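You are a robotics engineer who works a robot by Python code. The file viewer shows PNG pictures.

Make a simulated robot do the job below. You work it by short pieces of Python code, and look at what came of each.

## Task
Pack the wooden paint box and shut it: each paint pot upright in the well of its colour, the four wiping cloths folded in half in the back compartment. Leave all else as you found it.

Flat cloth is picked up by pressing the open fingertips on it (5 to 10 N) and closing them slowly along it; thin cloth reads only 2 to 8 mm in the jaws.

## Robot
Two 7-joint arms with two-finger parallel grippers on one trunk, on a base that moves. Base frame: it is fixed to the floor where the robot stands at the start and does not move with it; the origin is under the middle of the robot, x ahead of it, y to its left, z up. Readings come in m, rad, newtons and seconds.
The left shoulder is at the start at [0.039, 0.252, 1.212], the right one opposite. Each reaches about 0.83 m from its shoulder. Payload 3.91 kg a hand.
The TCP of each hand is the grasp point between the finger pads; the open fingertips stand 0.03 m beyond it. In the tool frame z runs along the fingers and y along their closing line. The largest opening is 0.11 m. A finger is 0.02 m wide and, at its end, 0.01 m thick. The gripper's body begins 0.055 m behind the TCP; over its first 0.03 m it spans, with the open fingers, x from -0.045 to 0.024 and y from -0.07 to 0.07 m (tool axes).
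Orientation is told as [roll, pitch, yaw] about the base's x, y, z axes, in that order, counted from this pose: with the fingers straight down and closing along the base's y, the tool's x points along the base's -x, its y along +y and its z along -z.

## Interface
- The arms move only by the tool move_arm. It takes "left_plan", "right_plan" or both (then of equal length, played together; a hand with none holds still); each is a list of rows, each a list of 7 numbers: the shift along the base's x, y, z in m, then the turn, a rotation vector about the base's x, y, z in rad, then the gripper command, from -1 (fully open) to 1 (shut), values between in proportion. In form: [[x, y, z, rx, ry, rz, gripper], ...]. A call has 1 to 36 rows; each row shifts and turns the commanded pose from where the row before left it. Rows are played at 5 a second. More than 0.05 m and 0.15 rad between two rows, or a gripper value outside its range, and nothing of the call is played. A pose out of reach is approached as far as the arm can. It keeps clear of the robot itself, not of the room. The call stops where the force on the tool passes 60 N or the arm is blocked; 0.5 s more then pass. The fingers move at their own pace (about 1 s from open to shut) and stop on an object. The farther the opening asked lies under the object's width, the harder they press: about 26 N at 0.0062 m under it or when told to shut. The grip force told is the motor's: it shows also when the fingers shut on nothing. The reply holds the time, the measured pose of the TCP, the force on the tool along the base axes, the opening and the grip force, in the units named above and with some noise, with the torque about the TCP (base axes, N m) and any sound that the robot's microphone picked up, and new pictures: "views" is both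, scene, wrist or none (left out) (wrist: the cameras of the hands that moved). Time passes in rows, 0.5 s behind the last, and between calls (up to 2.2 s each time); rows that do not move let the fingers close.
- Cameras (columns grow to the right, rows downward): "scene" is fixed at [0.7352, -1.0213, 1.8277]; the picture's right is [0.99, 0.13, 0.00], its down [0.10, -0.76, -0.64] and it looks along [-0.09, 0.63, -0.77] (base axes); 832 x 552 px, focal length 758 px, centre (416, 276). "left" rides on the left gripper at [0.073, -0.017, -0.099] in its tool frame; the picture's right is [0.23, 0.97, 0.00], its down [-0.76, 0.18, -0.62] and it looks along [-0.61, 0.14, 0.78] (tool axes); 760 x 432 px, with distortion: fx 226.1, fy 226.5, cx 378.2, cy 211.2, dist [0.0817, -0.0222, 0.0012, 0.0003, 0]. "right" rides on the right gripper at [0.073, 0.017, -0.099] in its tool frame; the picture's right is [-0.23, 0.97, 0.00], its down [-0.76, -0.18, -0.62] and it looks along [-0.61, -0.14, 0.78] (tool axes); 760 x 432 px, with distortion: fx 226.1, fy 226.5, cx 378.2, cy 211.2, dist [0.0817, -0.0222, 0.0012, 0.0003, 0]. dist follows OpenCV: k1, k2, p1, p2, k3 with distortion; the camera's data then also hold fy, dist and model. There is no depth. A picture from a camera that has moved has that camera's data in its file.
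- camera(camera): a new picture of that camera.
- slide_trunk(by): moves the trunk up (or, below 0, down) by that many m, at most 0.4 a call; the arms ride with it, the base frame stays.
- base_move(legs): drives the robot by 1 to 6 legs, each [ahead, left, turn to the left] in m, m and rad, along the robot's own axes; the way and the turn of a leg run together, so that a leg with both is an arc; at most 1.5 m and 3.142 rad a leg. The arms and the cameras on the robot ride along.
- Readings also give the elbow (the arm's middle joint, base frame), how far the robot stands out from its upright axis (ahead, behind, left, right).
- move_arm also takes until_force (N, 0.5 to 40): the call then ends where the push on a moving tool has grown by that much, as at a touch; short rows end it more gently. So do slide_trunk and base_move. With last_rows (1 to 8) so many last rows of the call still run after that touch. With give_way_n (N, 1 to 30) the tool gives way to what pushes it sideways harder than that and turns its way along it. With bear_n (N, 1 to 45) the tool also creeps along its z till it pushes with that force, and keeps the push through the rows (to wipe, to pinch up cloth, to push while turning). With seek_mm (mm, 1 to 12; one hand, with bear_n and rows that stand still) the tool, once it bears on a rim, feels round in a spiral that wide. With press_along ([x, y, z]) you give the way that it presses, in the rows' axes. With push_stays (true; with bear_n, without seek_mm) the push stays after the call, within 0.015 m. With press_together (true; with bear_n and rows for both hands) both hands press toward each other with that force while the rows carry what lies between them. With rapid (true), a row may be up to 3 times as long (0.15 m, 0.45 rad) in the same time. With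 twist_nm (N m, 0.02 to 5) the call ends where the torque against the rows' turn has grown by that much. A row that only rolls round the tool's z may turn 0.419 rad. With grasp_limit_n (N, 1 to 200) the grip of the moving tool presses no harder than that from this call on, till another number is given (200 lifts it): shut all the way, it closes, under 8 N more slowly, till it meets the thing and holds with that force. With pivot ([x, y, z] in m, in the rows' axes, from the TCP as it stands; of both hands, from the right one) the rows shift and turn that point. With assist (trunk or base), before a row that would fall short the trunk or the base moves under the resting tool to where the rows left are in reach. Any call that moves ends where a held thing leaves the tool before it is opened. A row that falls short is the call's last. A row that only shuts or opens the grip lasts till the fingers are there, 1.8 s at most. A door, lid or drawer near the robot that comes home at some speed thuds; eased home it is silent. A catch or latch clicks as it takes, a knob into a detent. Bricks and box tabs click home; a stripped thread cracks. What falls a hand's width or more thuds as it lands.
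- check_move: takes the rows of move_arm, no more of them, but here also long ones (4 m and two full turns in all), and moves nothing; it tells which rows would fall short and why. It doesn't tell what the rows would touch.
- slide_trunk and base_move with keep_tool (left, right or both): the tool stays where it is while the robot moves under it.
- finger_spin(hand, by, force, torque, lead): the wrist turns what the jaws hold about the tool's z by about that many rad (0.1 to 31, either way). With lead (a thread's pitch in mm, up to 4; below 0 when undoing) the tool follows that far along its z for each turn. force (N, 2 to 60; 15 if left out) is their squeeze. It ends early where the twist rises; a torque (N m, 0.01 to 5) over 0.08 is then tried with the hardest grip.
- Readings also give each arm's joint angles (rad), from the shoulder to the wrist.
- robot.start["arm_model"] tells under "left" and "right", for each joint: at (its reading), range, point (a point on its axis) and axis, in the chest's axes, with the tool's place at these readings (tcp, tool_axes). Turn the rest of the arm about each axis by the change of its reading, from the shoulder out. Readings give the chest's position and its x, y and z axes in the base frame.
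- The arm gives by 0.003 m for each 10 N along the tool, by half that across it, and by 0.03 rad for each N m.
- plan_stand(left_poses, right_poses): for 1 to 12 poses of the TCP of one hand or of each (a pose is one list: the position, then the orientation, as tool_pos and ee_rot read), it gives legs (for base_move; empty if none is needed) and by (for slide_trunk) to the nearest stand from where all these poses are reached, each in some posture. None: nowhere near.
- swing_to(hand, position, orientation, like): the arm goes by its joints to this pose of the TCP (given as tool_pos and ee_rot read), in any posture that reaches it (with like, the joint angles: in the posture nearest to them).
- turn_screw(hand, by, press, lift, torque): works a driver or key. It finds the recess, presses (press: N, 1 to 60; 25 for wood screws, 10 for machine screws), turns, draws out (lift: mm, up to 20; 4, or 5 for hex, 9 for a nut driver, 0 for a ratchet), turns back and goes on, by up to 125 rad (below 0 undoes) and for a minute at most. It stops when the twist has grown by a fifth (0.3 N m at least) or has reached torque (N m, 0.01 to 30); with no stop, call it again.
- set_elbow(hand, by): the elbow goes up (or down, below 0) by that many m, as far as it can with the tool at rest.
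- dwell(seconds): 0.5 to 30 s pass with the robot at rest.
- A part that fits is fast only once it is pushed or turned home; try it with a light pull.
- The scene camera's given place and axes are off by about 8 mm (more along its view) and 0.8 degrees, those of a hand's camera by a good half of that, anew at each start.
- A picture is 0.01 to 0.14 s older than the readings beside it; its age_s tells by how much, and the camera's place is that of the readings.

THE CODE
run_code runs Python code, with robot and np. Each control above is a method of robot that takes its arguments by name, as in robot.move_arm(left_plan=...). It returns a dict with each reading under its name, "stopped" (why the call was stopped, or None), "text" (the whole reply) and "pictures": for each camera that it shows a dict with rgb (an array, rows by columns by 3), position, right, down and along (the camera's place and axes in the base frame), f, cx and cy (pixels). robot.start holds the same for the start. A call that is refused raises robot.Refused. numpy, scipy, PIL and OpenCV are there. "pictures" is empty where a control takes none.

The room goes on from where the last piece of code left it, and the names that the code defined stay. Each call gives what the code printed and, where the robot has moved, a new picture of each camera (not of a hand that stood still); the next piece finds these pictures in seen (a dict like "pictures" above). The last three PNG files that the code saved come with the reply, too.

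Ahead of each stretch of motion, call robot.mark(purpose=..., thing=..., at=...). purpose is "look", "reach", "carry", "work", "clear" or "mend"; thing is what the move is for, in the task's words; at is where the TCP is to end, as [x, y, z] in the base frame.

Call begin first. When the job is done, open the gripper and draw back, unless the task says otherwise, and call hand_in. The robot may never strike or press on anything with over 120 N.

Request:
begin()

```text
The code runs in /workdir/runs/start0.
time: 0.0
left_tool_pos: [0.4322, -0.0311, 0.9886]
left_ee_rot: [0.0, 0.005, 0.005]
left_force: [0.0, 0.0, 0.0]
left_moment: [0.0, 0.0, 0.0]
left_opening: 0.11
left_grasp_force: 0.0
left_joint angles: [1.716, 0.143, -1.477, 1.611, -1.724, 1.648, -1.682]
left_elbow: [0.3682, 0.2701, 1.16]
right_tool_pos: [0.3281, -0.4136, 0.9786]
right_ee_rot: [0.002, -0.004, -0.002]
right_force: [0.0, 0.0, 0.0]
right_moment: [0.0, 0.0, 0.0]
right_opening: 0.11
right_grasp_force: 0.0
right_joint angles: [0.023, 1.717, 0.054, 2.239, -1.606, 1.295, -2.44]
right_elbow: [0.081, -0.581, 1.252]
trunk travel left (down, up): [-0.467, 0.047]
robot x, y, heading: [-0.0009, -0.0017, 0.003]
stands out: [0.48, 0.28, 0.32, 0.65]
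chest position: [0.0196, 0.0001, 1.2181]
chest axes: [[0.9525, 0.0, -0.3044], [0.0, 1.0, 0.0], [0.3044, 0.0, 0.9525]]
at 0 s; pictures: scene, right, left
```

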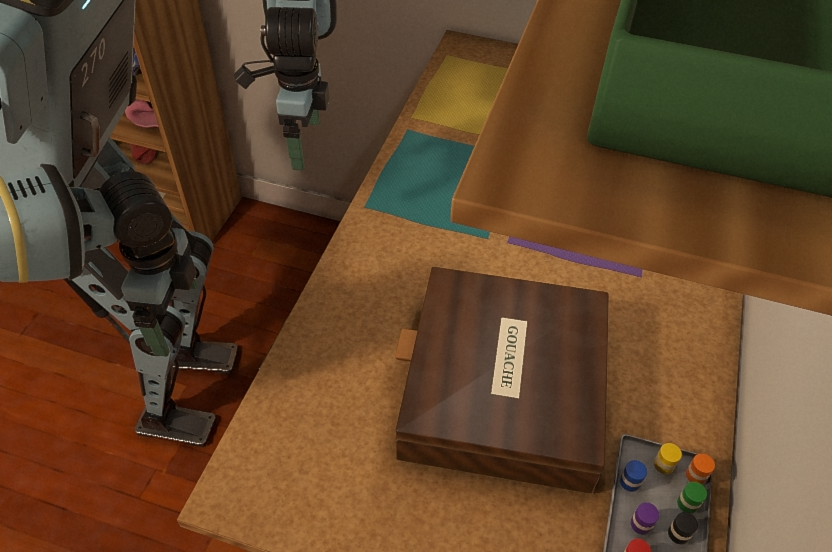

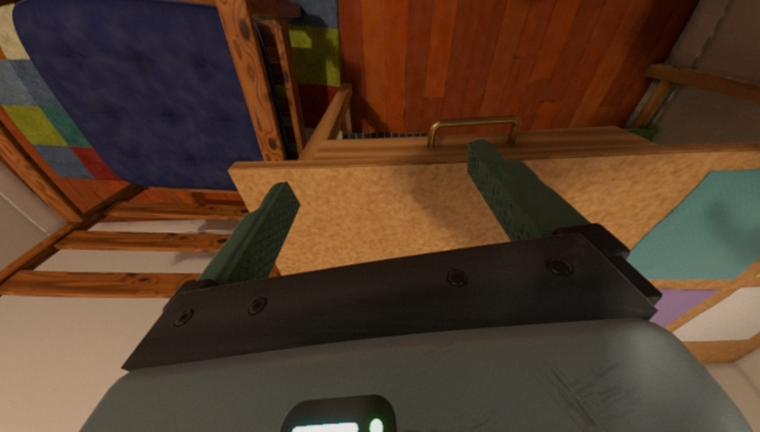

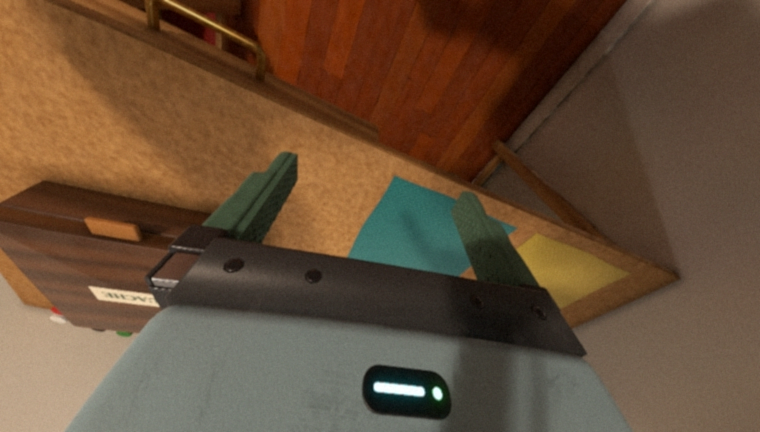

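```python
from PIL import Image
import cv2, json
print(robot.start.keys())
for k,v in robot.start.items():
    if k not in ('pictures',): print(k, v)
P=robot.start['pictures']
for k,v in P.items():
    print(k,{a:b for a,b in v.items() if a!='rgb'})
def save(im,name,s=2,box=None):
    a=im['rgb'] if isinstance(im,dict) else im
    I=Image.fromarray(np.asarray(a).astype(np.uint8))
    if box: I=I.crop(box)
    I=I.resize((int(I.width*s),int(I.height*s)),Image.LANCZOS); I.save(name)
save(P['scene'],'s.png',2)
save(P['left'],'l.png',2)
save(P['right'],'r.png',2)
```

```text
dict_keys(['stopped', 'text', 'time', 'left_tool_pos', 'left_ee_rot', 'left_force', 'left_moment', 'left_opening', 'left_grasp_force', 'left_joint angles', 'left_elbow', 'right_tool_pos', 'right_ee_rot', 'right_force', 'right_moment', 'right_opening', 'right_grasp_force', 'right_joint angles', 'right_elbow', 'trunk travel left (down, up)', 'robot x, y, heading', 'stands out', 'chest position', 'chest axes', 'pictures', 'arm_model'])
stopped None
text time: 0.0
left_tool_pos: [0.4322, -0.0311, 0.9886]
left_ee_rot: [0.0, 0.005, 0.005]
left_force: [0.0, 0.0, 0.0]
left_moment: [0.0, 0.0, 0.0]
left_opening: 0.11
left_grasp_force: 0.0
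left_joint angles: [1.716, 0.143, -1.477, 1.611, -1.724, 1.648, -1.682]
left_elbow: [0.3682, 0.2701, 1.16]
right_tool_pos: [0.3281, -0.4136, 0.9786]
right_ee_rot: [0.002, -0.004, -0.002]
right_force: [0.0, 0.0, 0.0]
right_moment: [0.0, 0.0, 0.0]
right_opening: 0.11
right_grasp_force: 0.0
right_joint angles: [0.023, 1.717, 0.054, 2.239, -1.606, 1.295, -2.44]
right_elbow: [0.081, -0.581, 1.252]
trunk travel left (down, up): [-0.467, 0.047]
robot x, y, heading: [-0.0009, -0.0017, 0.003]
stands out: [0.48, 0.28, 0.32, 0.65]
chest position: [0.0196, 0.0001, 1.2181]
chest axes: [[0.9525, 0.0, -0.3044], [0.0, 1.0, 0.0], [0.3044, 0.0, 0.9525]]
time 0.0
left_tool_pos [0.4322, -0.0311, 0.9886]
left_ee_rot [0.0, 0.005, 0.005]
left_force [0.0, 0.0, 0.0]
left_moment [0.0, 0.0, 0.0]
left_opening 0.11
left_grasp_force 0.0
left_joint angles [1.716, 0.143, -1.477, 1.611, -1.724, 1.648, -1.682]
left_elbow [0.3682, 0.2701, 1.16]
right_tool_pos [0.3281, -0.4136, 0.9786]
right_ee_rot [0.002, -0.004, -0.002]
right_force [0.0, 0.0, 0.0]
right_moment [0.0, 0.0, 0.0]
right_opening 0.11
right_grasp_force 0.0
right_joint angles [0.023, 1.717, 0.054, 2.239, -1.606, 1.295, -2.44]
right_elbow [0.081, -0.581, 1.252]
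trunk travel left (down, up) [-0.467, 0.047]
robot x, y, heading [-0.0009, -0.0017, 0.003]
stands out [0.48, 0.28, 0.32, 0.65]
chest position [0.0196, 0.0001, 1.2181]
chest axes [[0.9525, 0.0, -0.3044], [0.0, 1.0, 0.0], [0.3044, 0.0, 0.9525]]
arm_model {'left': {'at': [1.71601, 0.14312, -1.47637, 1.61059, -1.72491, 1.64794, -1.68285], 'range': [[-1.15192, 2.96706], [-0.40143, 2.56563], [-2.56563, 2.56563], [0.03491, 2.51327], [-2.86234, 2.86234], [-2.00713, 2.00713], [-3.00197, 3.00197]], 'point': [[0.02, 0.182, 0.0], [0.02, 0.252, 0.0], [0.1178, 0.2662, 0.0143], [0.3497, 0.2699, 0.0511], [0.3879, 0.1756, 0.0661], [0.4062, -0.0312, 0.0887], [0.4226, -0.0312, 0.0362]], 'axis': [[0.0, -1.0, 0.0], [-0.1447, 0.0, 0.9895], [-0.9794, -0.1426, -0.1432], [0.1573, -0.0933, -0.9831], [-0.0877, 0.9903, -0.108], [0.9479, 0.1163, 0.2968], [-0.2987, -0.0003, 0.9543]], 'slides': [False, False, False, False, False, False, False], 'tcp': [0.4629, -0.0312, -0.0926], 'tool_axes': [[-0.9543, -0.0044, -0.2987], [-0.0043, 1.0, -0.0011], [0.2987, 0.0003, -0.9543]]}, 'right': {'at': [0.02251, 1.71758, 0.0548, 2.23926, -1.60623, 1.29521, -2.44084], 'range': [[-1.15192, 2.96706], [-0.40143, 2.56563], [-2.56563, 2.56563], [0.03491, 2.51327], [-2.86234, 2.86234], [-2.00713, 2.00713], [-3.00197, 3.00197]], 'point': [[0.02, -0.182, 0.0], [0.02, -0.252, 0.0], [0.0197, -0.3508, 0.0146], [0.0488, -0.581, 0.0509], [0.1444, -0.5432, 0.0528], [0.3083, -0.4138, 0.0465], [0.3252, -0.4137, -0.0059]], 'axis': [[0.0, -1.0, 0.0], [-0.9997, 0.0, -0.0225], [-0.0033, -0.9893, 0.1461], [-0.077, 0.146, 0.9863], [0.7845, 0.6194, -0.0304], [-0.6122, 0.7657, -0.197], [0.3085, 0.002, -0.9512]], 'slides': [False, False, False, False, False, False, False], 'tcp': [0.3669, -0.4135, -0.1343], 'tool_axes': [[-0.9512, 0.0022,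 -0.3085], [0.0015, 1.0, 0.0026], [0.3085, 0.002, -0.9512]]}}
scene {'position': array([ 0.7352, -1.0213,  1.8277]), 'right': array([0.9909, 0.1345, 0.    ]), 'down': array([ 0.1037, -0.7641, -0.6367]), 'along': array([-0.0856,  0.631 , -0.7711]), 'f': 758.3, 'cx': 416.0, 'cy': 276.0, 'age_s': 0.039}
right {'position': array([ 0.2544, -0.3957,  1.0765]), 'right': array([0.2285, 0.9735, 0.0029]), 'down': array([ 0.7592, -0.1801,  0.6255]), 'along': array([ 0.6095, -0.1408, -0.7802]), 'f': 226.1, 'cx': 378.2, 'cy': 211.2, 'fy': 226.5, 'dist': array([ 0.0817, -0.0222,  0.0012,  0.0003,  0.    ]), 'model': 'radial', 'age_s': 0.04}
left {'position': array([ 0.36  , -0.0496,  1.0892]), 'right': array([-0.2323,  0.9726,  0.0019]), 'down': array([0.7649, 0.1815, 0.618 ]), 'along': array([ 0.6007,  0.1451, -0.7862]), 'f': 226.1, 'cx': 378.2, 'cy': 211.2, 'fy': 226.5, 'dist': array([ 0.0817, -0.0222,  0.0012,  0.0003,  0.    ]), 'model': 'radial', 'age_s': 0.038}
at 0 s; pictures: s.png, l.png, r.png
```

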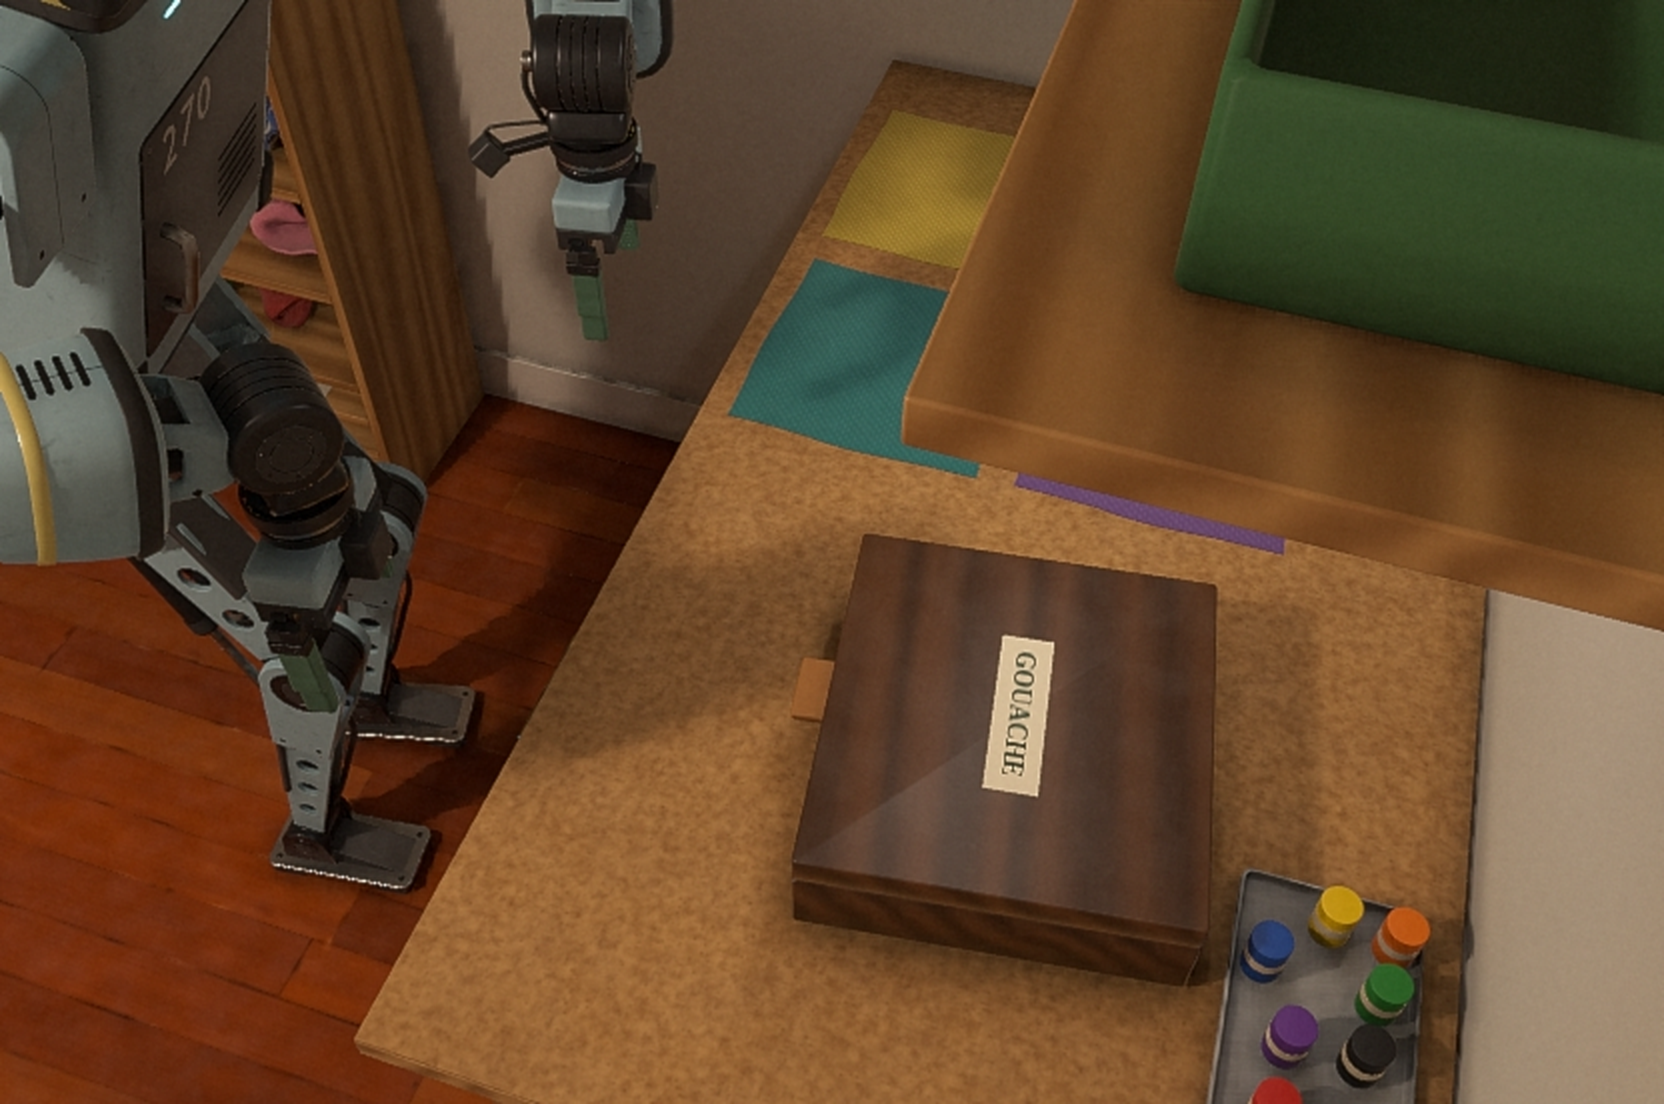

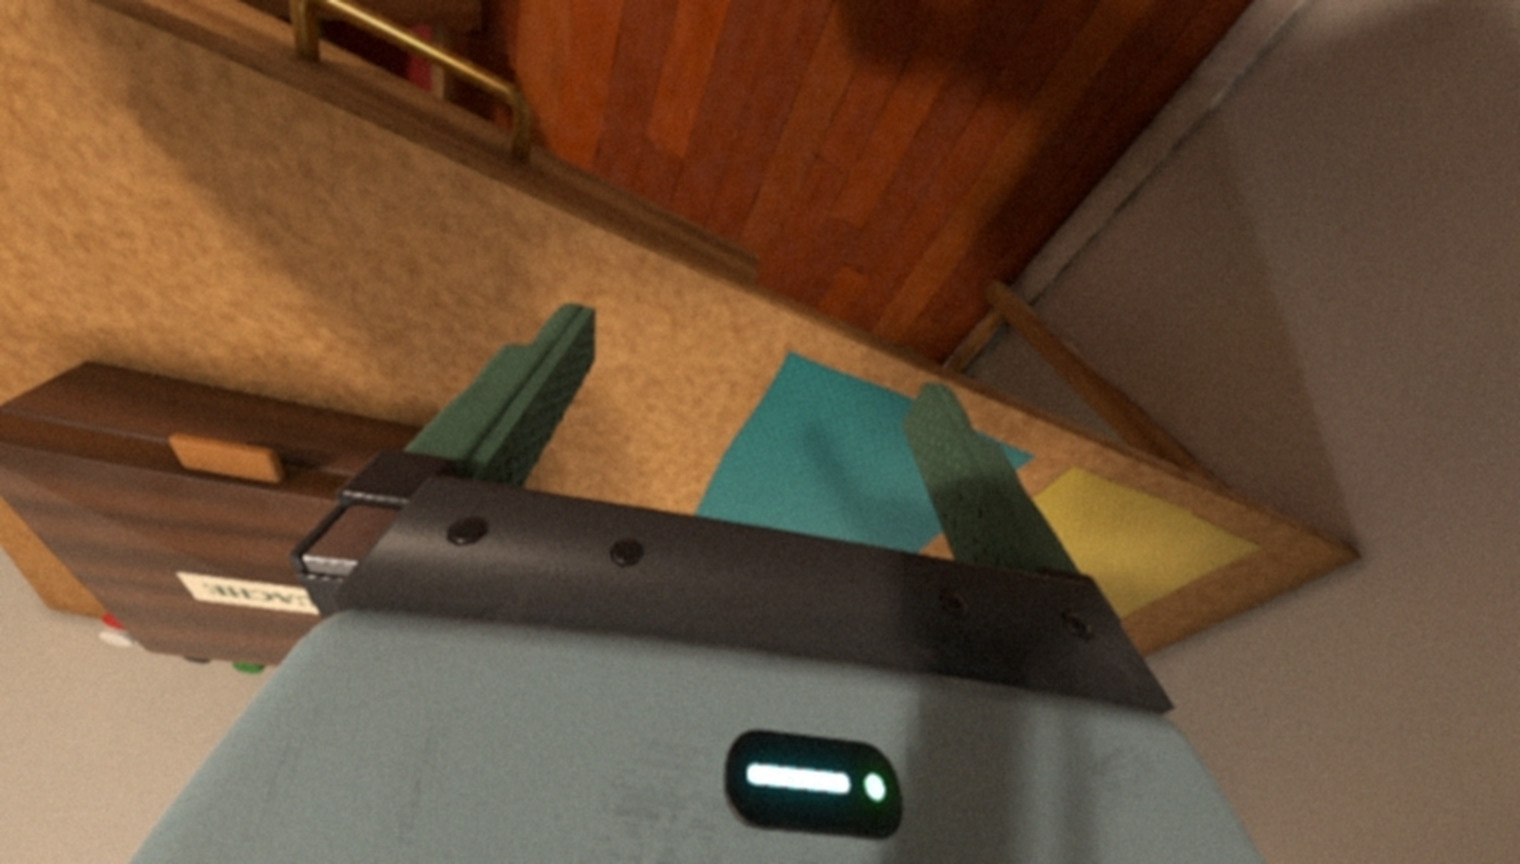

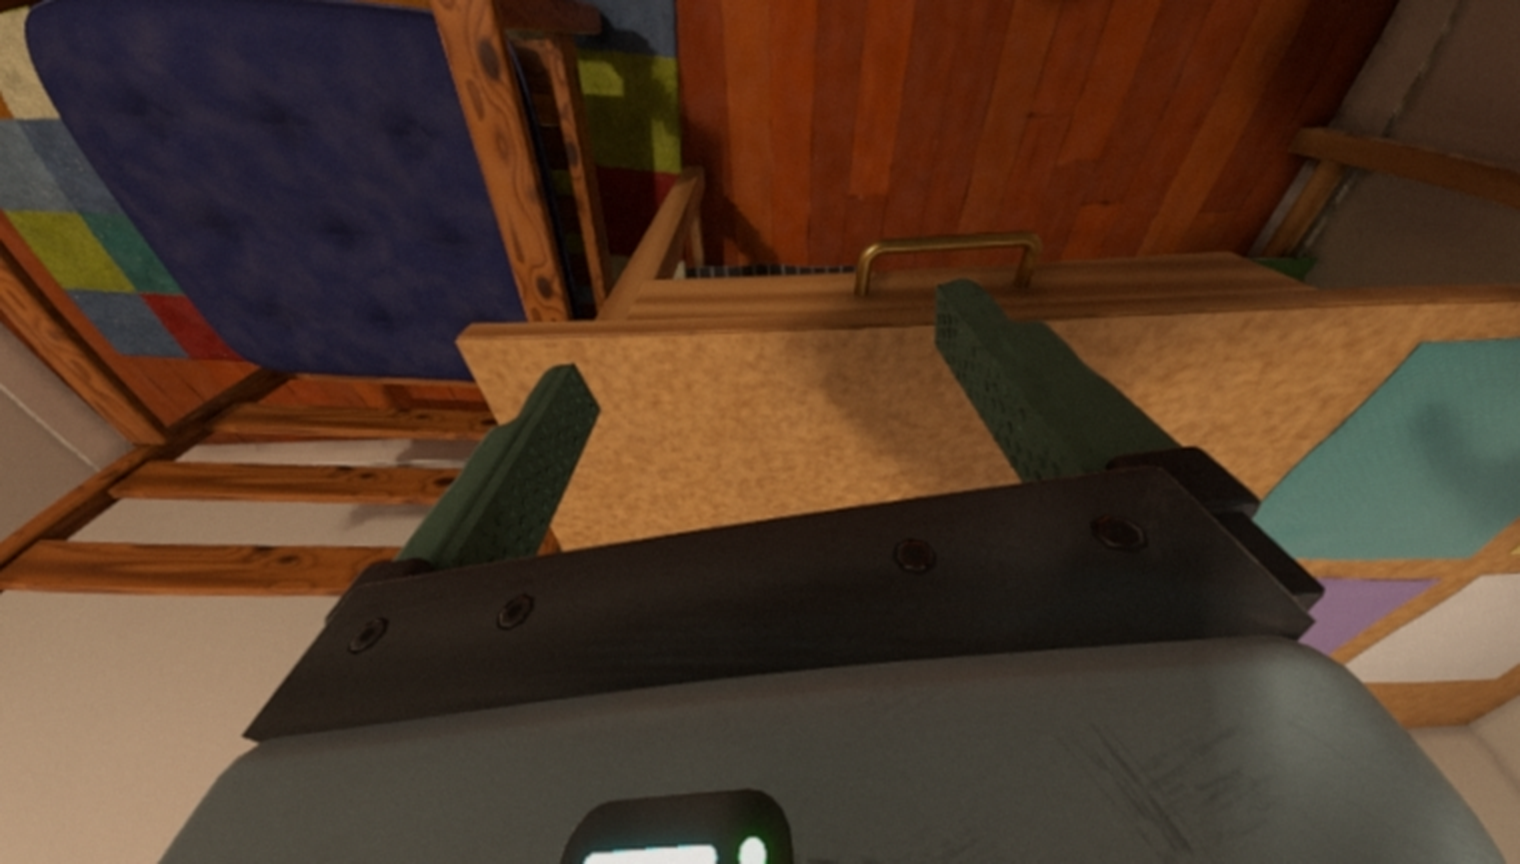

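```python
np.set_printoptions(precision=4,suppress=True,linewidth=150)
from scipy.spatial.transform import Rotation as Rot
def Kd(c):
    K=np.array([[c['f'],0,c['cx']],[0,c.get('fy',c['f']),c['cy']],[0,0,1.]])
    d=np.array(c.get('dist',np.zeros(5)),float)
    return K,d
def Rc(c): return np.array([c['right'],c['down'],c['along']],float).T
def ray(c,u,v):
    K,d=Kd(c)
    p=cv2.undistortPointsIter(np.array([[[u,v]]],float),K,d,None,None,(cv2.TERM_CRITERIA_COUNT|cv2.TERM_CRITERIA_EPS,100,1e-9))[0,0]
    r=Rc(c)@np.array([p[0],p[1],1.]); return np.array(c['position'],float), r/np.linalg.norm(r)
def onz(c,u,v,z):
    o,r=ray(c,u,v); return o+r*(z-o[2])/r[2]
def proj(c,X):
    X=np.atleast_2d(np.array(X,float)); K,d=Kd(c)
    Y=(X-np.array(c['position']))@Rc(c)
    x=Y[:,0]/Y[:,2]; y=Y[:,1]/Y[:,2]; r2=x*x+y*y
    k=1+d[0]*r2+d[1]*r2**2+d[4]*r2**3
    xd=x*k+2*d[2]*x*y+d[3]*(r2+2*x*x); yd=y*k+d[2]*(r2+2*y*y)+2*d[3]*x*y
    out=np.c_[K[0,0]*xd+K[0,2],K[1,1]*yd+K[1,2]]
    out[(Y[:,2]<=0.005)|(r2>3.6)]=-1e4
    return out
def tri(obs):
    A=np.zeros((3,3));b=np.zeros(3);rs=[]
    for c,u,v in obs:
        o,r=ray(c,u,v);M=np.eye(3)-np.outer(r,r);A+=M;b+=M@o;rs.append((o,M))
    X=np.linalg.solve(A,b); return X,[round(float(np.linalg.norm(M@(X-o))),4) for o,M in rs]
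S,L,R=P['scene'],P['left'],P['right']
print('table corner',tri([(S,358/2,1043/2),(R,458/2,340/2)]))
print('teal corner',tri([(S,730/2,414/2),(L,790/2,352/2),(R,1421/2,343/2)]))
print('teal corner2',tri([(S,815/2,260/2),(L,1033/2,456/2)]))
print('yellow c1',tri([(S,826/2,235/2),(L,1075/2,467/2)]))
print('yellow c2',tri([(S,893/2,112/2),(L,1260/2,548/2)]))
print('table far corner',tri([(S,893/2,61/2),(L,1358/2,556/2)]))
print('box bottom corner',tri([(S,795/2,917/2),(L,88/2,362/2)]))
print('tab c1',tri([(S,793/2,715/2),(L,168/2,436/2)]))
print('tab c2',tri([(S,803/2,659/2),(L,272/2,455/2)]))
print('label',tri([(S,983/2,788/2),(L,178/2,572/2)]))
```

```text
table corner (array([ 0.356 , -0.6486,  0.7768]), [0.0111, 0.0111])
teal corner (array([0.5087, 0.0018, 0.7896]), [0.0159, 0.0143, 0.0048])
teal corner2 (array([0.5514, 0.2188, 0.8053]), [0.0102, 0.0102])
yellow c1 (array([0.5563, 0.2602, 0.8044]), [0.0089, 0.0089])
yellow c2 (array([0.6023, 0.4709, 0.8143]), [0.0054, 0.0054])
table far corner (array([0.5918, 0.5677, 0.8148]), [0.0025, 0.0025])
box bottom corner (array([ 0.6505, -0.5044,  0.768 ]), [0.0147, 0.0147])
tab c1 (array([ 0.6287, -0.3754,  0.8472]), [0.013, 0.013])
tab c2 (array([ 0.6295, -0.3199,  0.8478]), [0.015, 0.015])
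label (array([ 0.7767, -0.424 ,  0.8552]), [0.0123, 0.0123])
at 0 s; pictures: none, as the robot has not moved
```

```python
def topview(c,z,x0,x1,y0,y1,res=0.001,grid=0.1,name=None):
    # picture: up=+x, left=+y
    xs=np.arange(x1,x0,-res); ys=np.arange(y1,y0,-res)
    X,Y=np.meshgrid(xs,ys,indexing='ij')
    pts=np.c_[X.ravel(),Y.ravel(),np.full(X.size,z)]
    uv=proj(c,pts).astype(np.float32).reshape(X.shape+(2,))
    im=cv2.remap(np.ascontiguousarray(c['rgb']).astype(np.uint8),uv[...,0],uv[...,1],cv2.INTER_CUBIC)
    if grid:
        ov=im.copy()
        for x in np.arange(np.ceil(x0/grid)*grid,x1,grid):
            r=int(round((x1-x)/res)); cv2.line(ov,(0,r),(im.shape[1],r),(255,255,255),1); cv2.putText(im,'%.2f'%x,(2,r-2),0,0.45,(0,255,255),1);cv2.putText(ov,'%.2f'%x,(2,r-2),0,0.45,(0,255,255),1)
        for y in np.arange(np.ceil(y0/grid)*grid,y1,grid):
            q=int(round((y1-y)/res)); cv2.line(ov,(q,0),(q,im.shape[0]),(255,255,255),1); cv2.putText(im,'%.2f'%y,(q+2,12),0,0.45,(0,255,255),1);cv2.putText(ov,'%.2f'%y,(q+2,12),0,0.45,(0,255,255),1)
        im=cv2.addWeighted(im,0.7,ov,0.3,0)
    if name: Image.fromarray(im).save(name)
    return im
topview(S,0.78,0.2,1.3,-0.9,0.8,0.0012,name='ts.png')
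topview(L,0.78,0.2,1.3,-0.9,0.8,0.0012,name='tl.png')
topview(R,0.78,0.2,1.3,-0.9,0.8,0.0012,name='tr.png')
```

```text
at 0 s; pictures: ts.png, tl.png, tr.png
```

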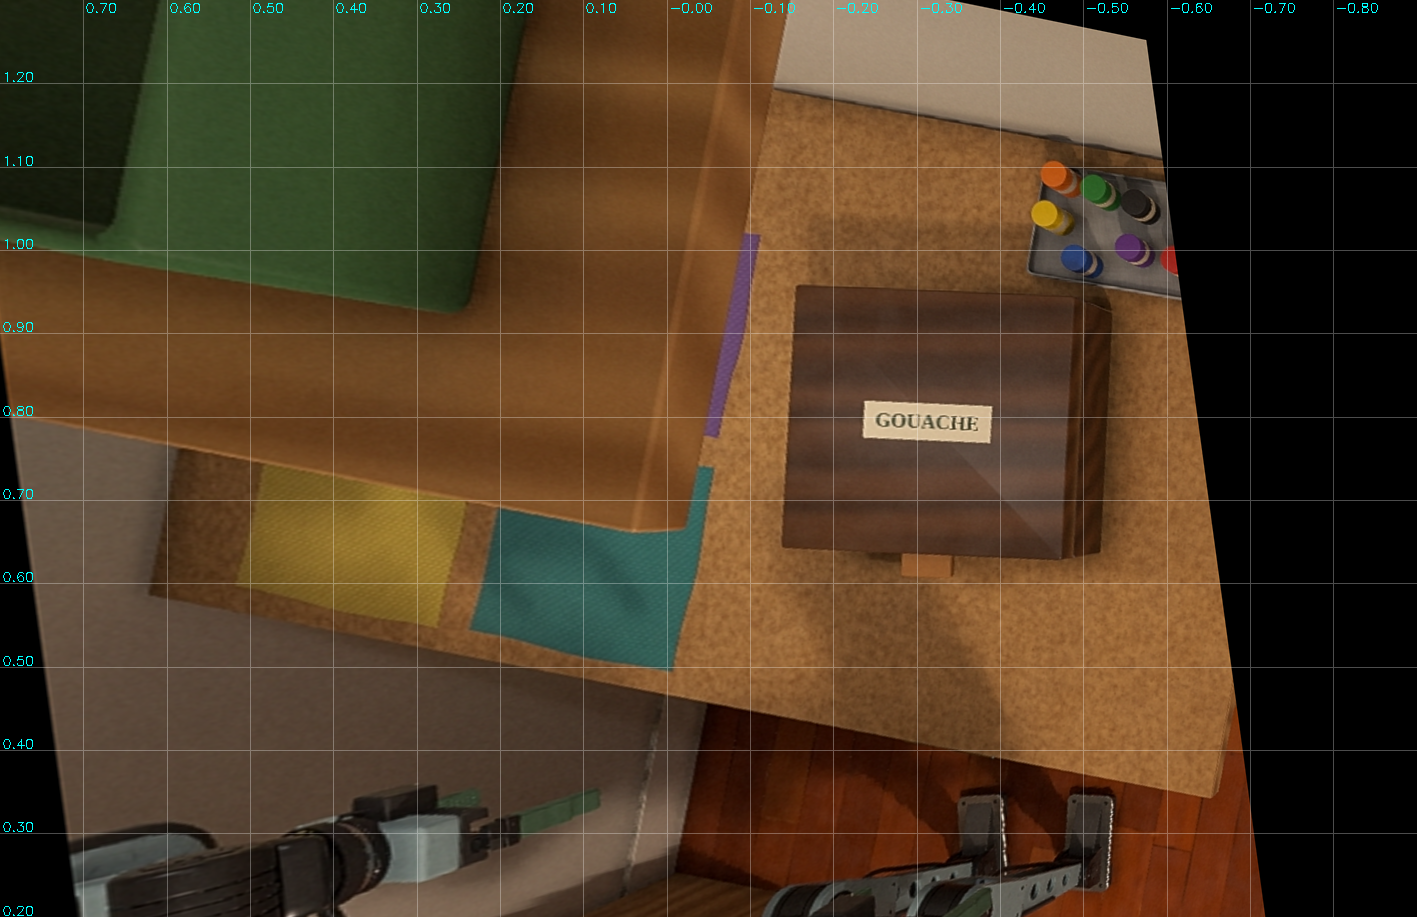

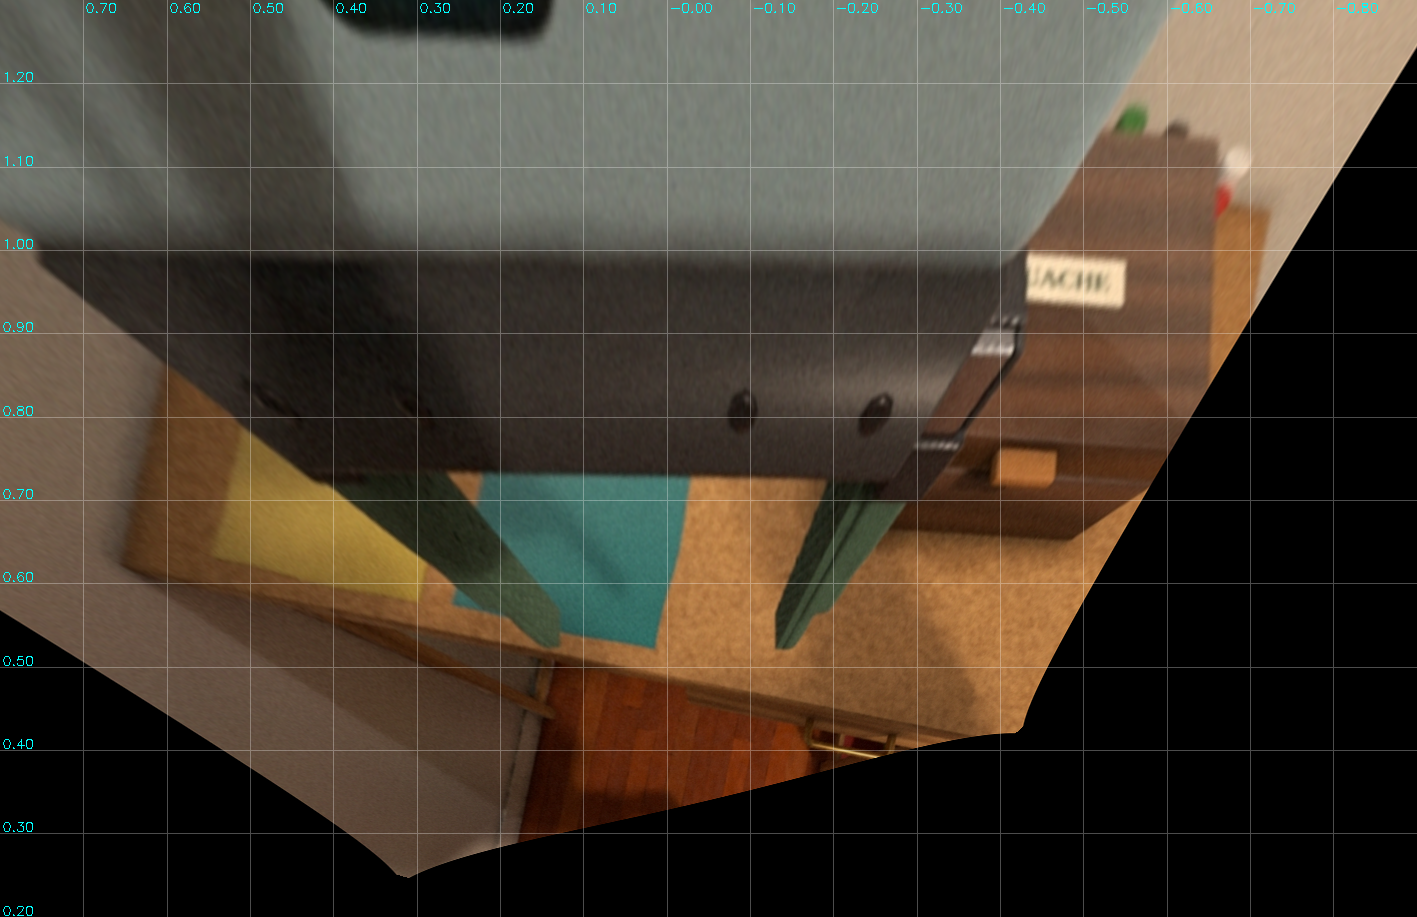

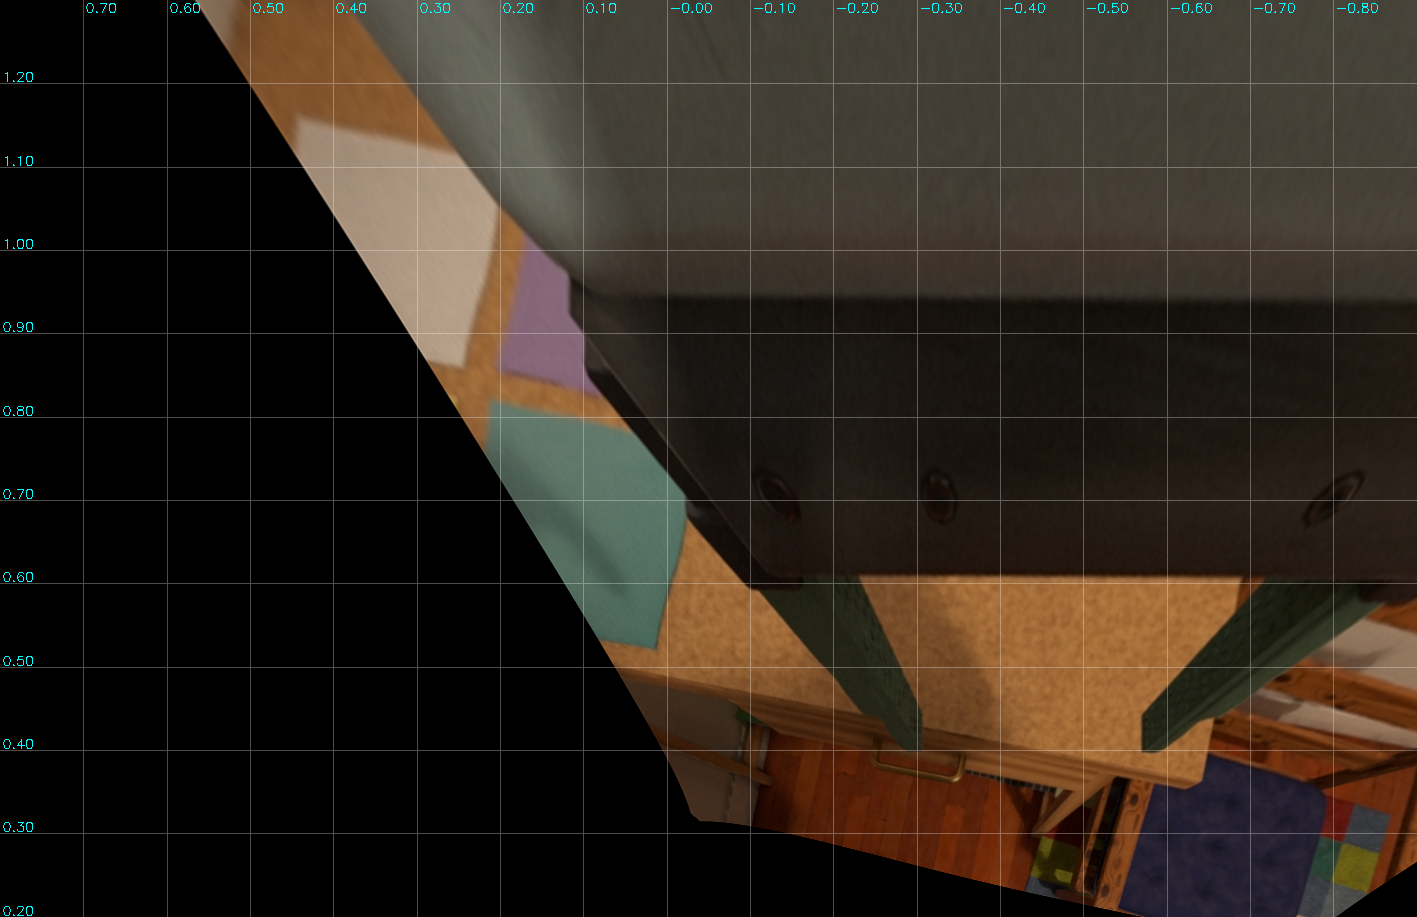

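```python
def crop(c,box,s,name=None,ticks=10):
    a=c['rgb'] if isinstance(c,dict) else c
    x0,y0,x1,y1=box
    im=cv2.resize(np.ascontiguousarray(a[y0:y1,x0:x1]).astype(np.uint8),None,fx=s,fy=s,interpolation=cv2.INTER_CUBIC)
    if ticks:
        for x in range((x0//ticks+1)*ticks,x1,ticks):
            q=int((x-x0+0.5)*s); cv2.line(im,(q,0),(q,6),(0,255,255),1)
            if x%(2*ticks)==0: cv2.putText(im,str(x),(q-12,18),0,0.4,(0,255,255),1)
        for y in range((y0//ticks+1)*ticks,y1,ticks):
            q=int((y-y0+0.5)*s); cv2.line(im,(0,q),(6,q),(0,255,255),1)
            if y%(2*ticks)==0: cv2.putText(im,str(y),(8,q+4),0,0.4,(0,255,255),1)
    if name: Image.fromarray(im).save(name)
    return im
crop(S,(380,250,760,552),4,'a.png')
crop(S,(90,0,360,380),3,'b.png')
print('bookshelf',onz(S,487/2,395/2,0),onz(S,430/2,480/2,0),'wall',onz(S,680/2,440/2,0))
print('feet',onz(S,415/2,888/2,0),onz(S,272/2,865/2,0),onz(S,465/2,742/2,0))
print('desk legs R',onz(R,690/2,175/2,0),onz(R,1295/2,140/2,0))
for nm,l,r in [('pot far',None,[[1.08,-0.50,0.83,0,0,0]]),('pot far tilt',None,[[1.08,-0.50,0.83,0,-0.4,0]]),
  ('pots+wells',None,[[1.08,-0.50,0.83,0,0,0],[1.02,-0.63,0.83,0,0,0],[0.7,-0.22,0.85,0,0,0],[0.7,-0.45,0.85,0,0,0]]),
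  ('white',[[1.0,0.42,0.81,0,0,0]],[[0.96,0.23,0.81,0,0,0]])]:
    try:
        kw={}
        if l: kw['left_poses']=l
        if r: kw['right_poses']=r
        o=robot.plan_stand(**kw); print(nm,o if o is None else {k:v for k,v in o.items() if k!='pictures'})
    except Exception as e: print(nm,e)
```

```text
bookshelf [-0.0987  0.7398  0.    ] [-0.1361  0.5369  0.    ] wall [0.2491 0.6799 0.    ]
feet [ 0.0638 -0.1703  0.    ] [-0.1358 -0.1634  0.    ] [0.0642 0.0586 0.    ]
desk legs R [ 0.419  -0.5738  0.    ] [0.651  0.5893 0.    ]
pot far {'stopped': None, 'text': 'legs: [[0.3, -0.225, 0.0], [0.0, 0.0, 0.524]]\nby: -0.1', 'legs': [[0.3, -0.225, 0.0], [0.0, 0.0, 0.524]], 'by': -0.1}
pot far tilt {'stopped': None, 'text': 'legs: [[0.375, -0.075, 0.0], [0.0, 0.0, 0.262]]\nby: -0.1', 'legs': [[0.375, -0.075, 0.0], [0.0, 0.0, 0.262]], 'by': -0.1}
pots+wells {'stopped': None, 'text': 'legs: None\nby: None', 'legs': None, 'by': None}
white {'stopped': None, 'text': 'legs: [[0.375, 0.3, 0.0]]\nby: -0.2', 'legs': [[0.375, 0.3, 0.0]], 'by': -0.2}
at 0 s; pictures: scene, a.png, b.png
```

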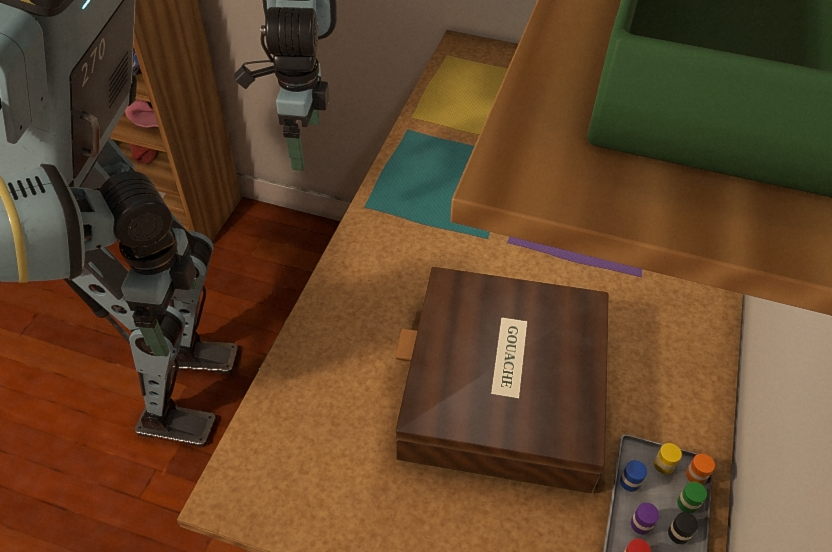

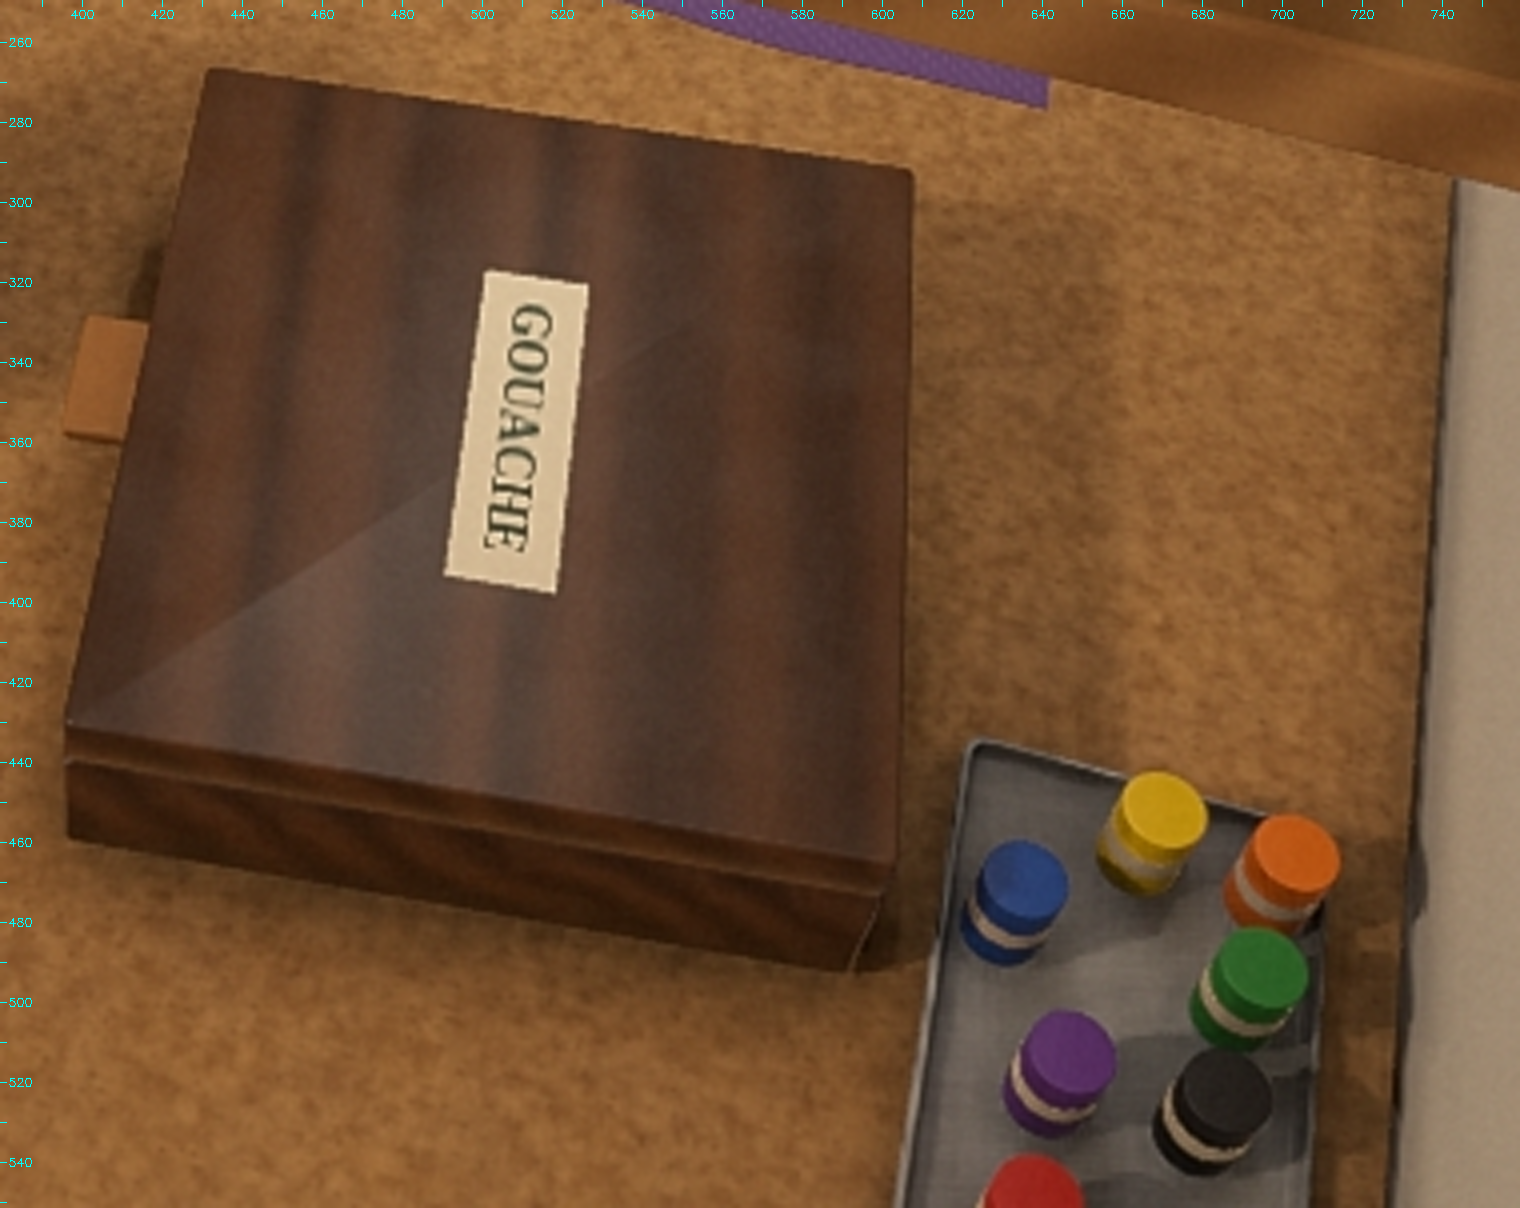

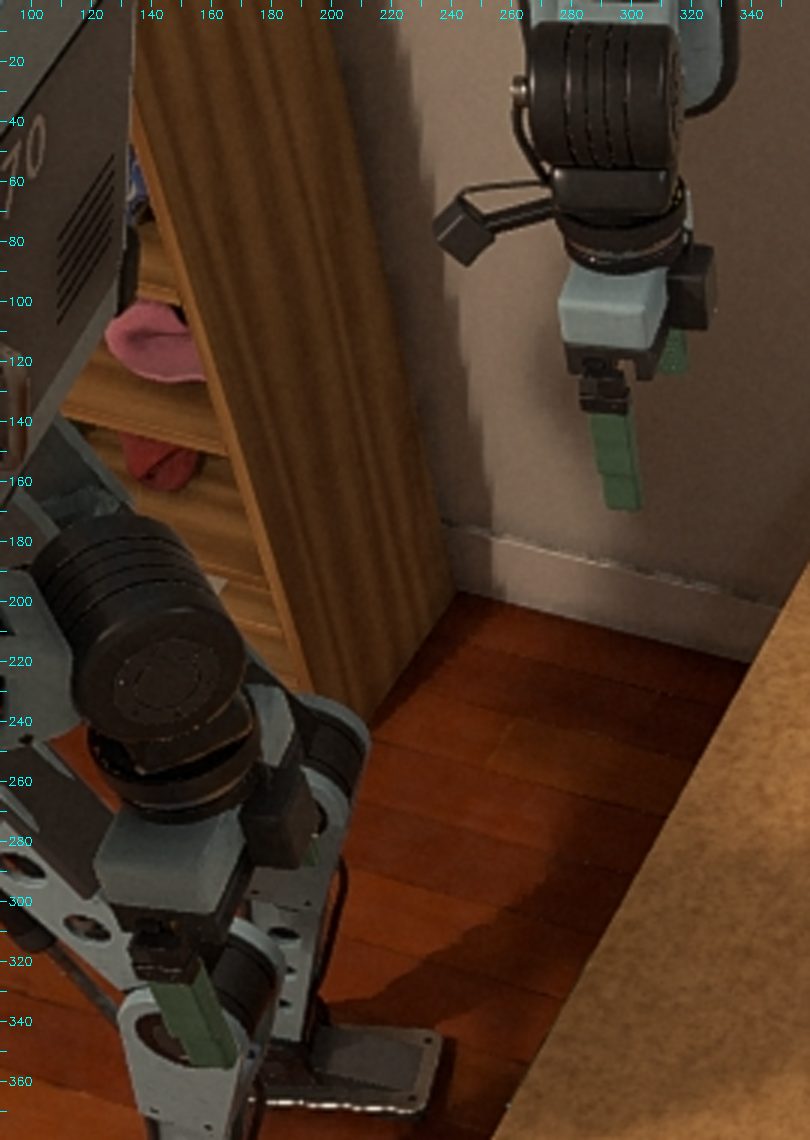

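```python
R0=np.diag([-1.,1,-1])
def Rt(rpy): return Rot.from_euler('xyz',rpy).as_matrix()@R0
def rpy_of(Rm): return Rot.from_matrix(Rm@R0.T).as_euler('xyz')
def toolpts(st,h,pts):
    return np.array(st[h+'_tool_pos'])+np.array(pts)@Rt(st[h+'_ee_rot']).T
def mark(im,uv,box,s,col=(255,0,0)):
    for u,v in uv:
        cv2.circle(im,(int((u-box[0]+.5)*s),int((v-box[1]+.5)*s)),2,col,-1)
tips=[[sx*0.01,sy*yy,0.03] for sy in(-1,1) for yy in (0.055,0.065) for sx in(1,-1)]
ims=[]
for h,c in(('left',L),('right',R)):
    box=(250,120,530,250); im=crop(c,box,5)
    uv=proj(c,toolpts(robot.start,h,tips)); print(h,uv); mark(im,uv,box,5); ims.append(im)
Image.fromarray(np.vstack(ims)).save('a.png')
box=(130,90,350,380); im=crop(S,box,4)
for h in('left','right'):
    uv=proj(S,toolpts(robot.start,h,tips)); mark(im,uv,box,4); print(uv)
Image.fromarray(im).save('b.png')
crop(L,(0,160,240,350),6,'c.png')
```

```text
left [[292.4916 143.5499]
 [292.7727 173.1728]
 [274.2888 139.4258]
 [276.1695 169.8345]
 [464.7186 180.6018]
 [451.568  204.4218]
 [478.9374 183.4901]
 [464.738  206.9541]]
right [[291.1261 182.6104]
 [304.4005 206.4528]
 [276.7826 185.5068]
 [291.1245 208.9897]
 [465.0827 145.4871]
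 [464.6645 175.1977]
 [483.5107 141.3538]
 [481.4546 171.8611]]
[[307.4388 161.8889]
 [319.0049 162.9653]
 [306.1365 165.8536]
 [317.7581 166.9402]
 [320.9638 120.7131]
 [331.9526 121.6865]
 [322.125  117.1779]
 [333.0642 118.1428]]
[[174.0962 343.2209]
 [187.85   344.803 ]
 [171.6751 349.1149]
 [185.5069 350.7165]
 [198.9509 282.7131]
 [211.9017 284.102 ]
 [201.0605 277.5774]
 [213.9429 278.9505]]
at 0 s; pictures: a.png, b.png, c.png
```

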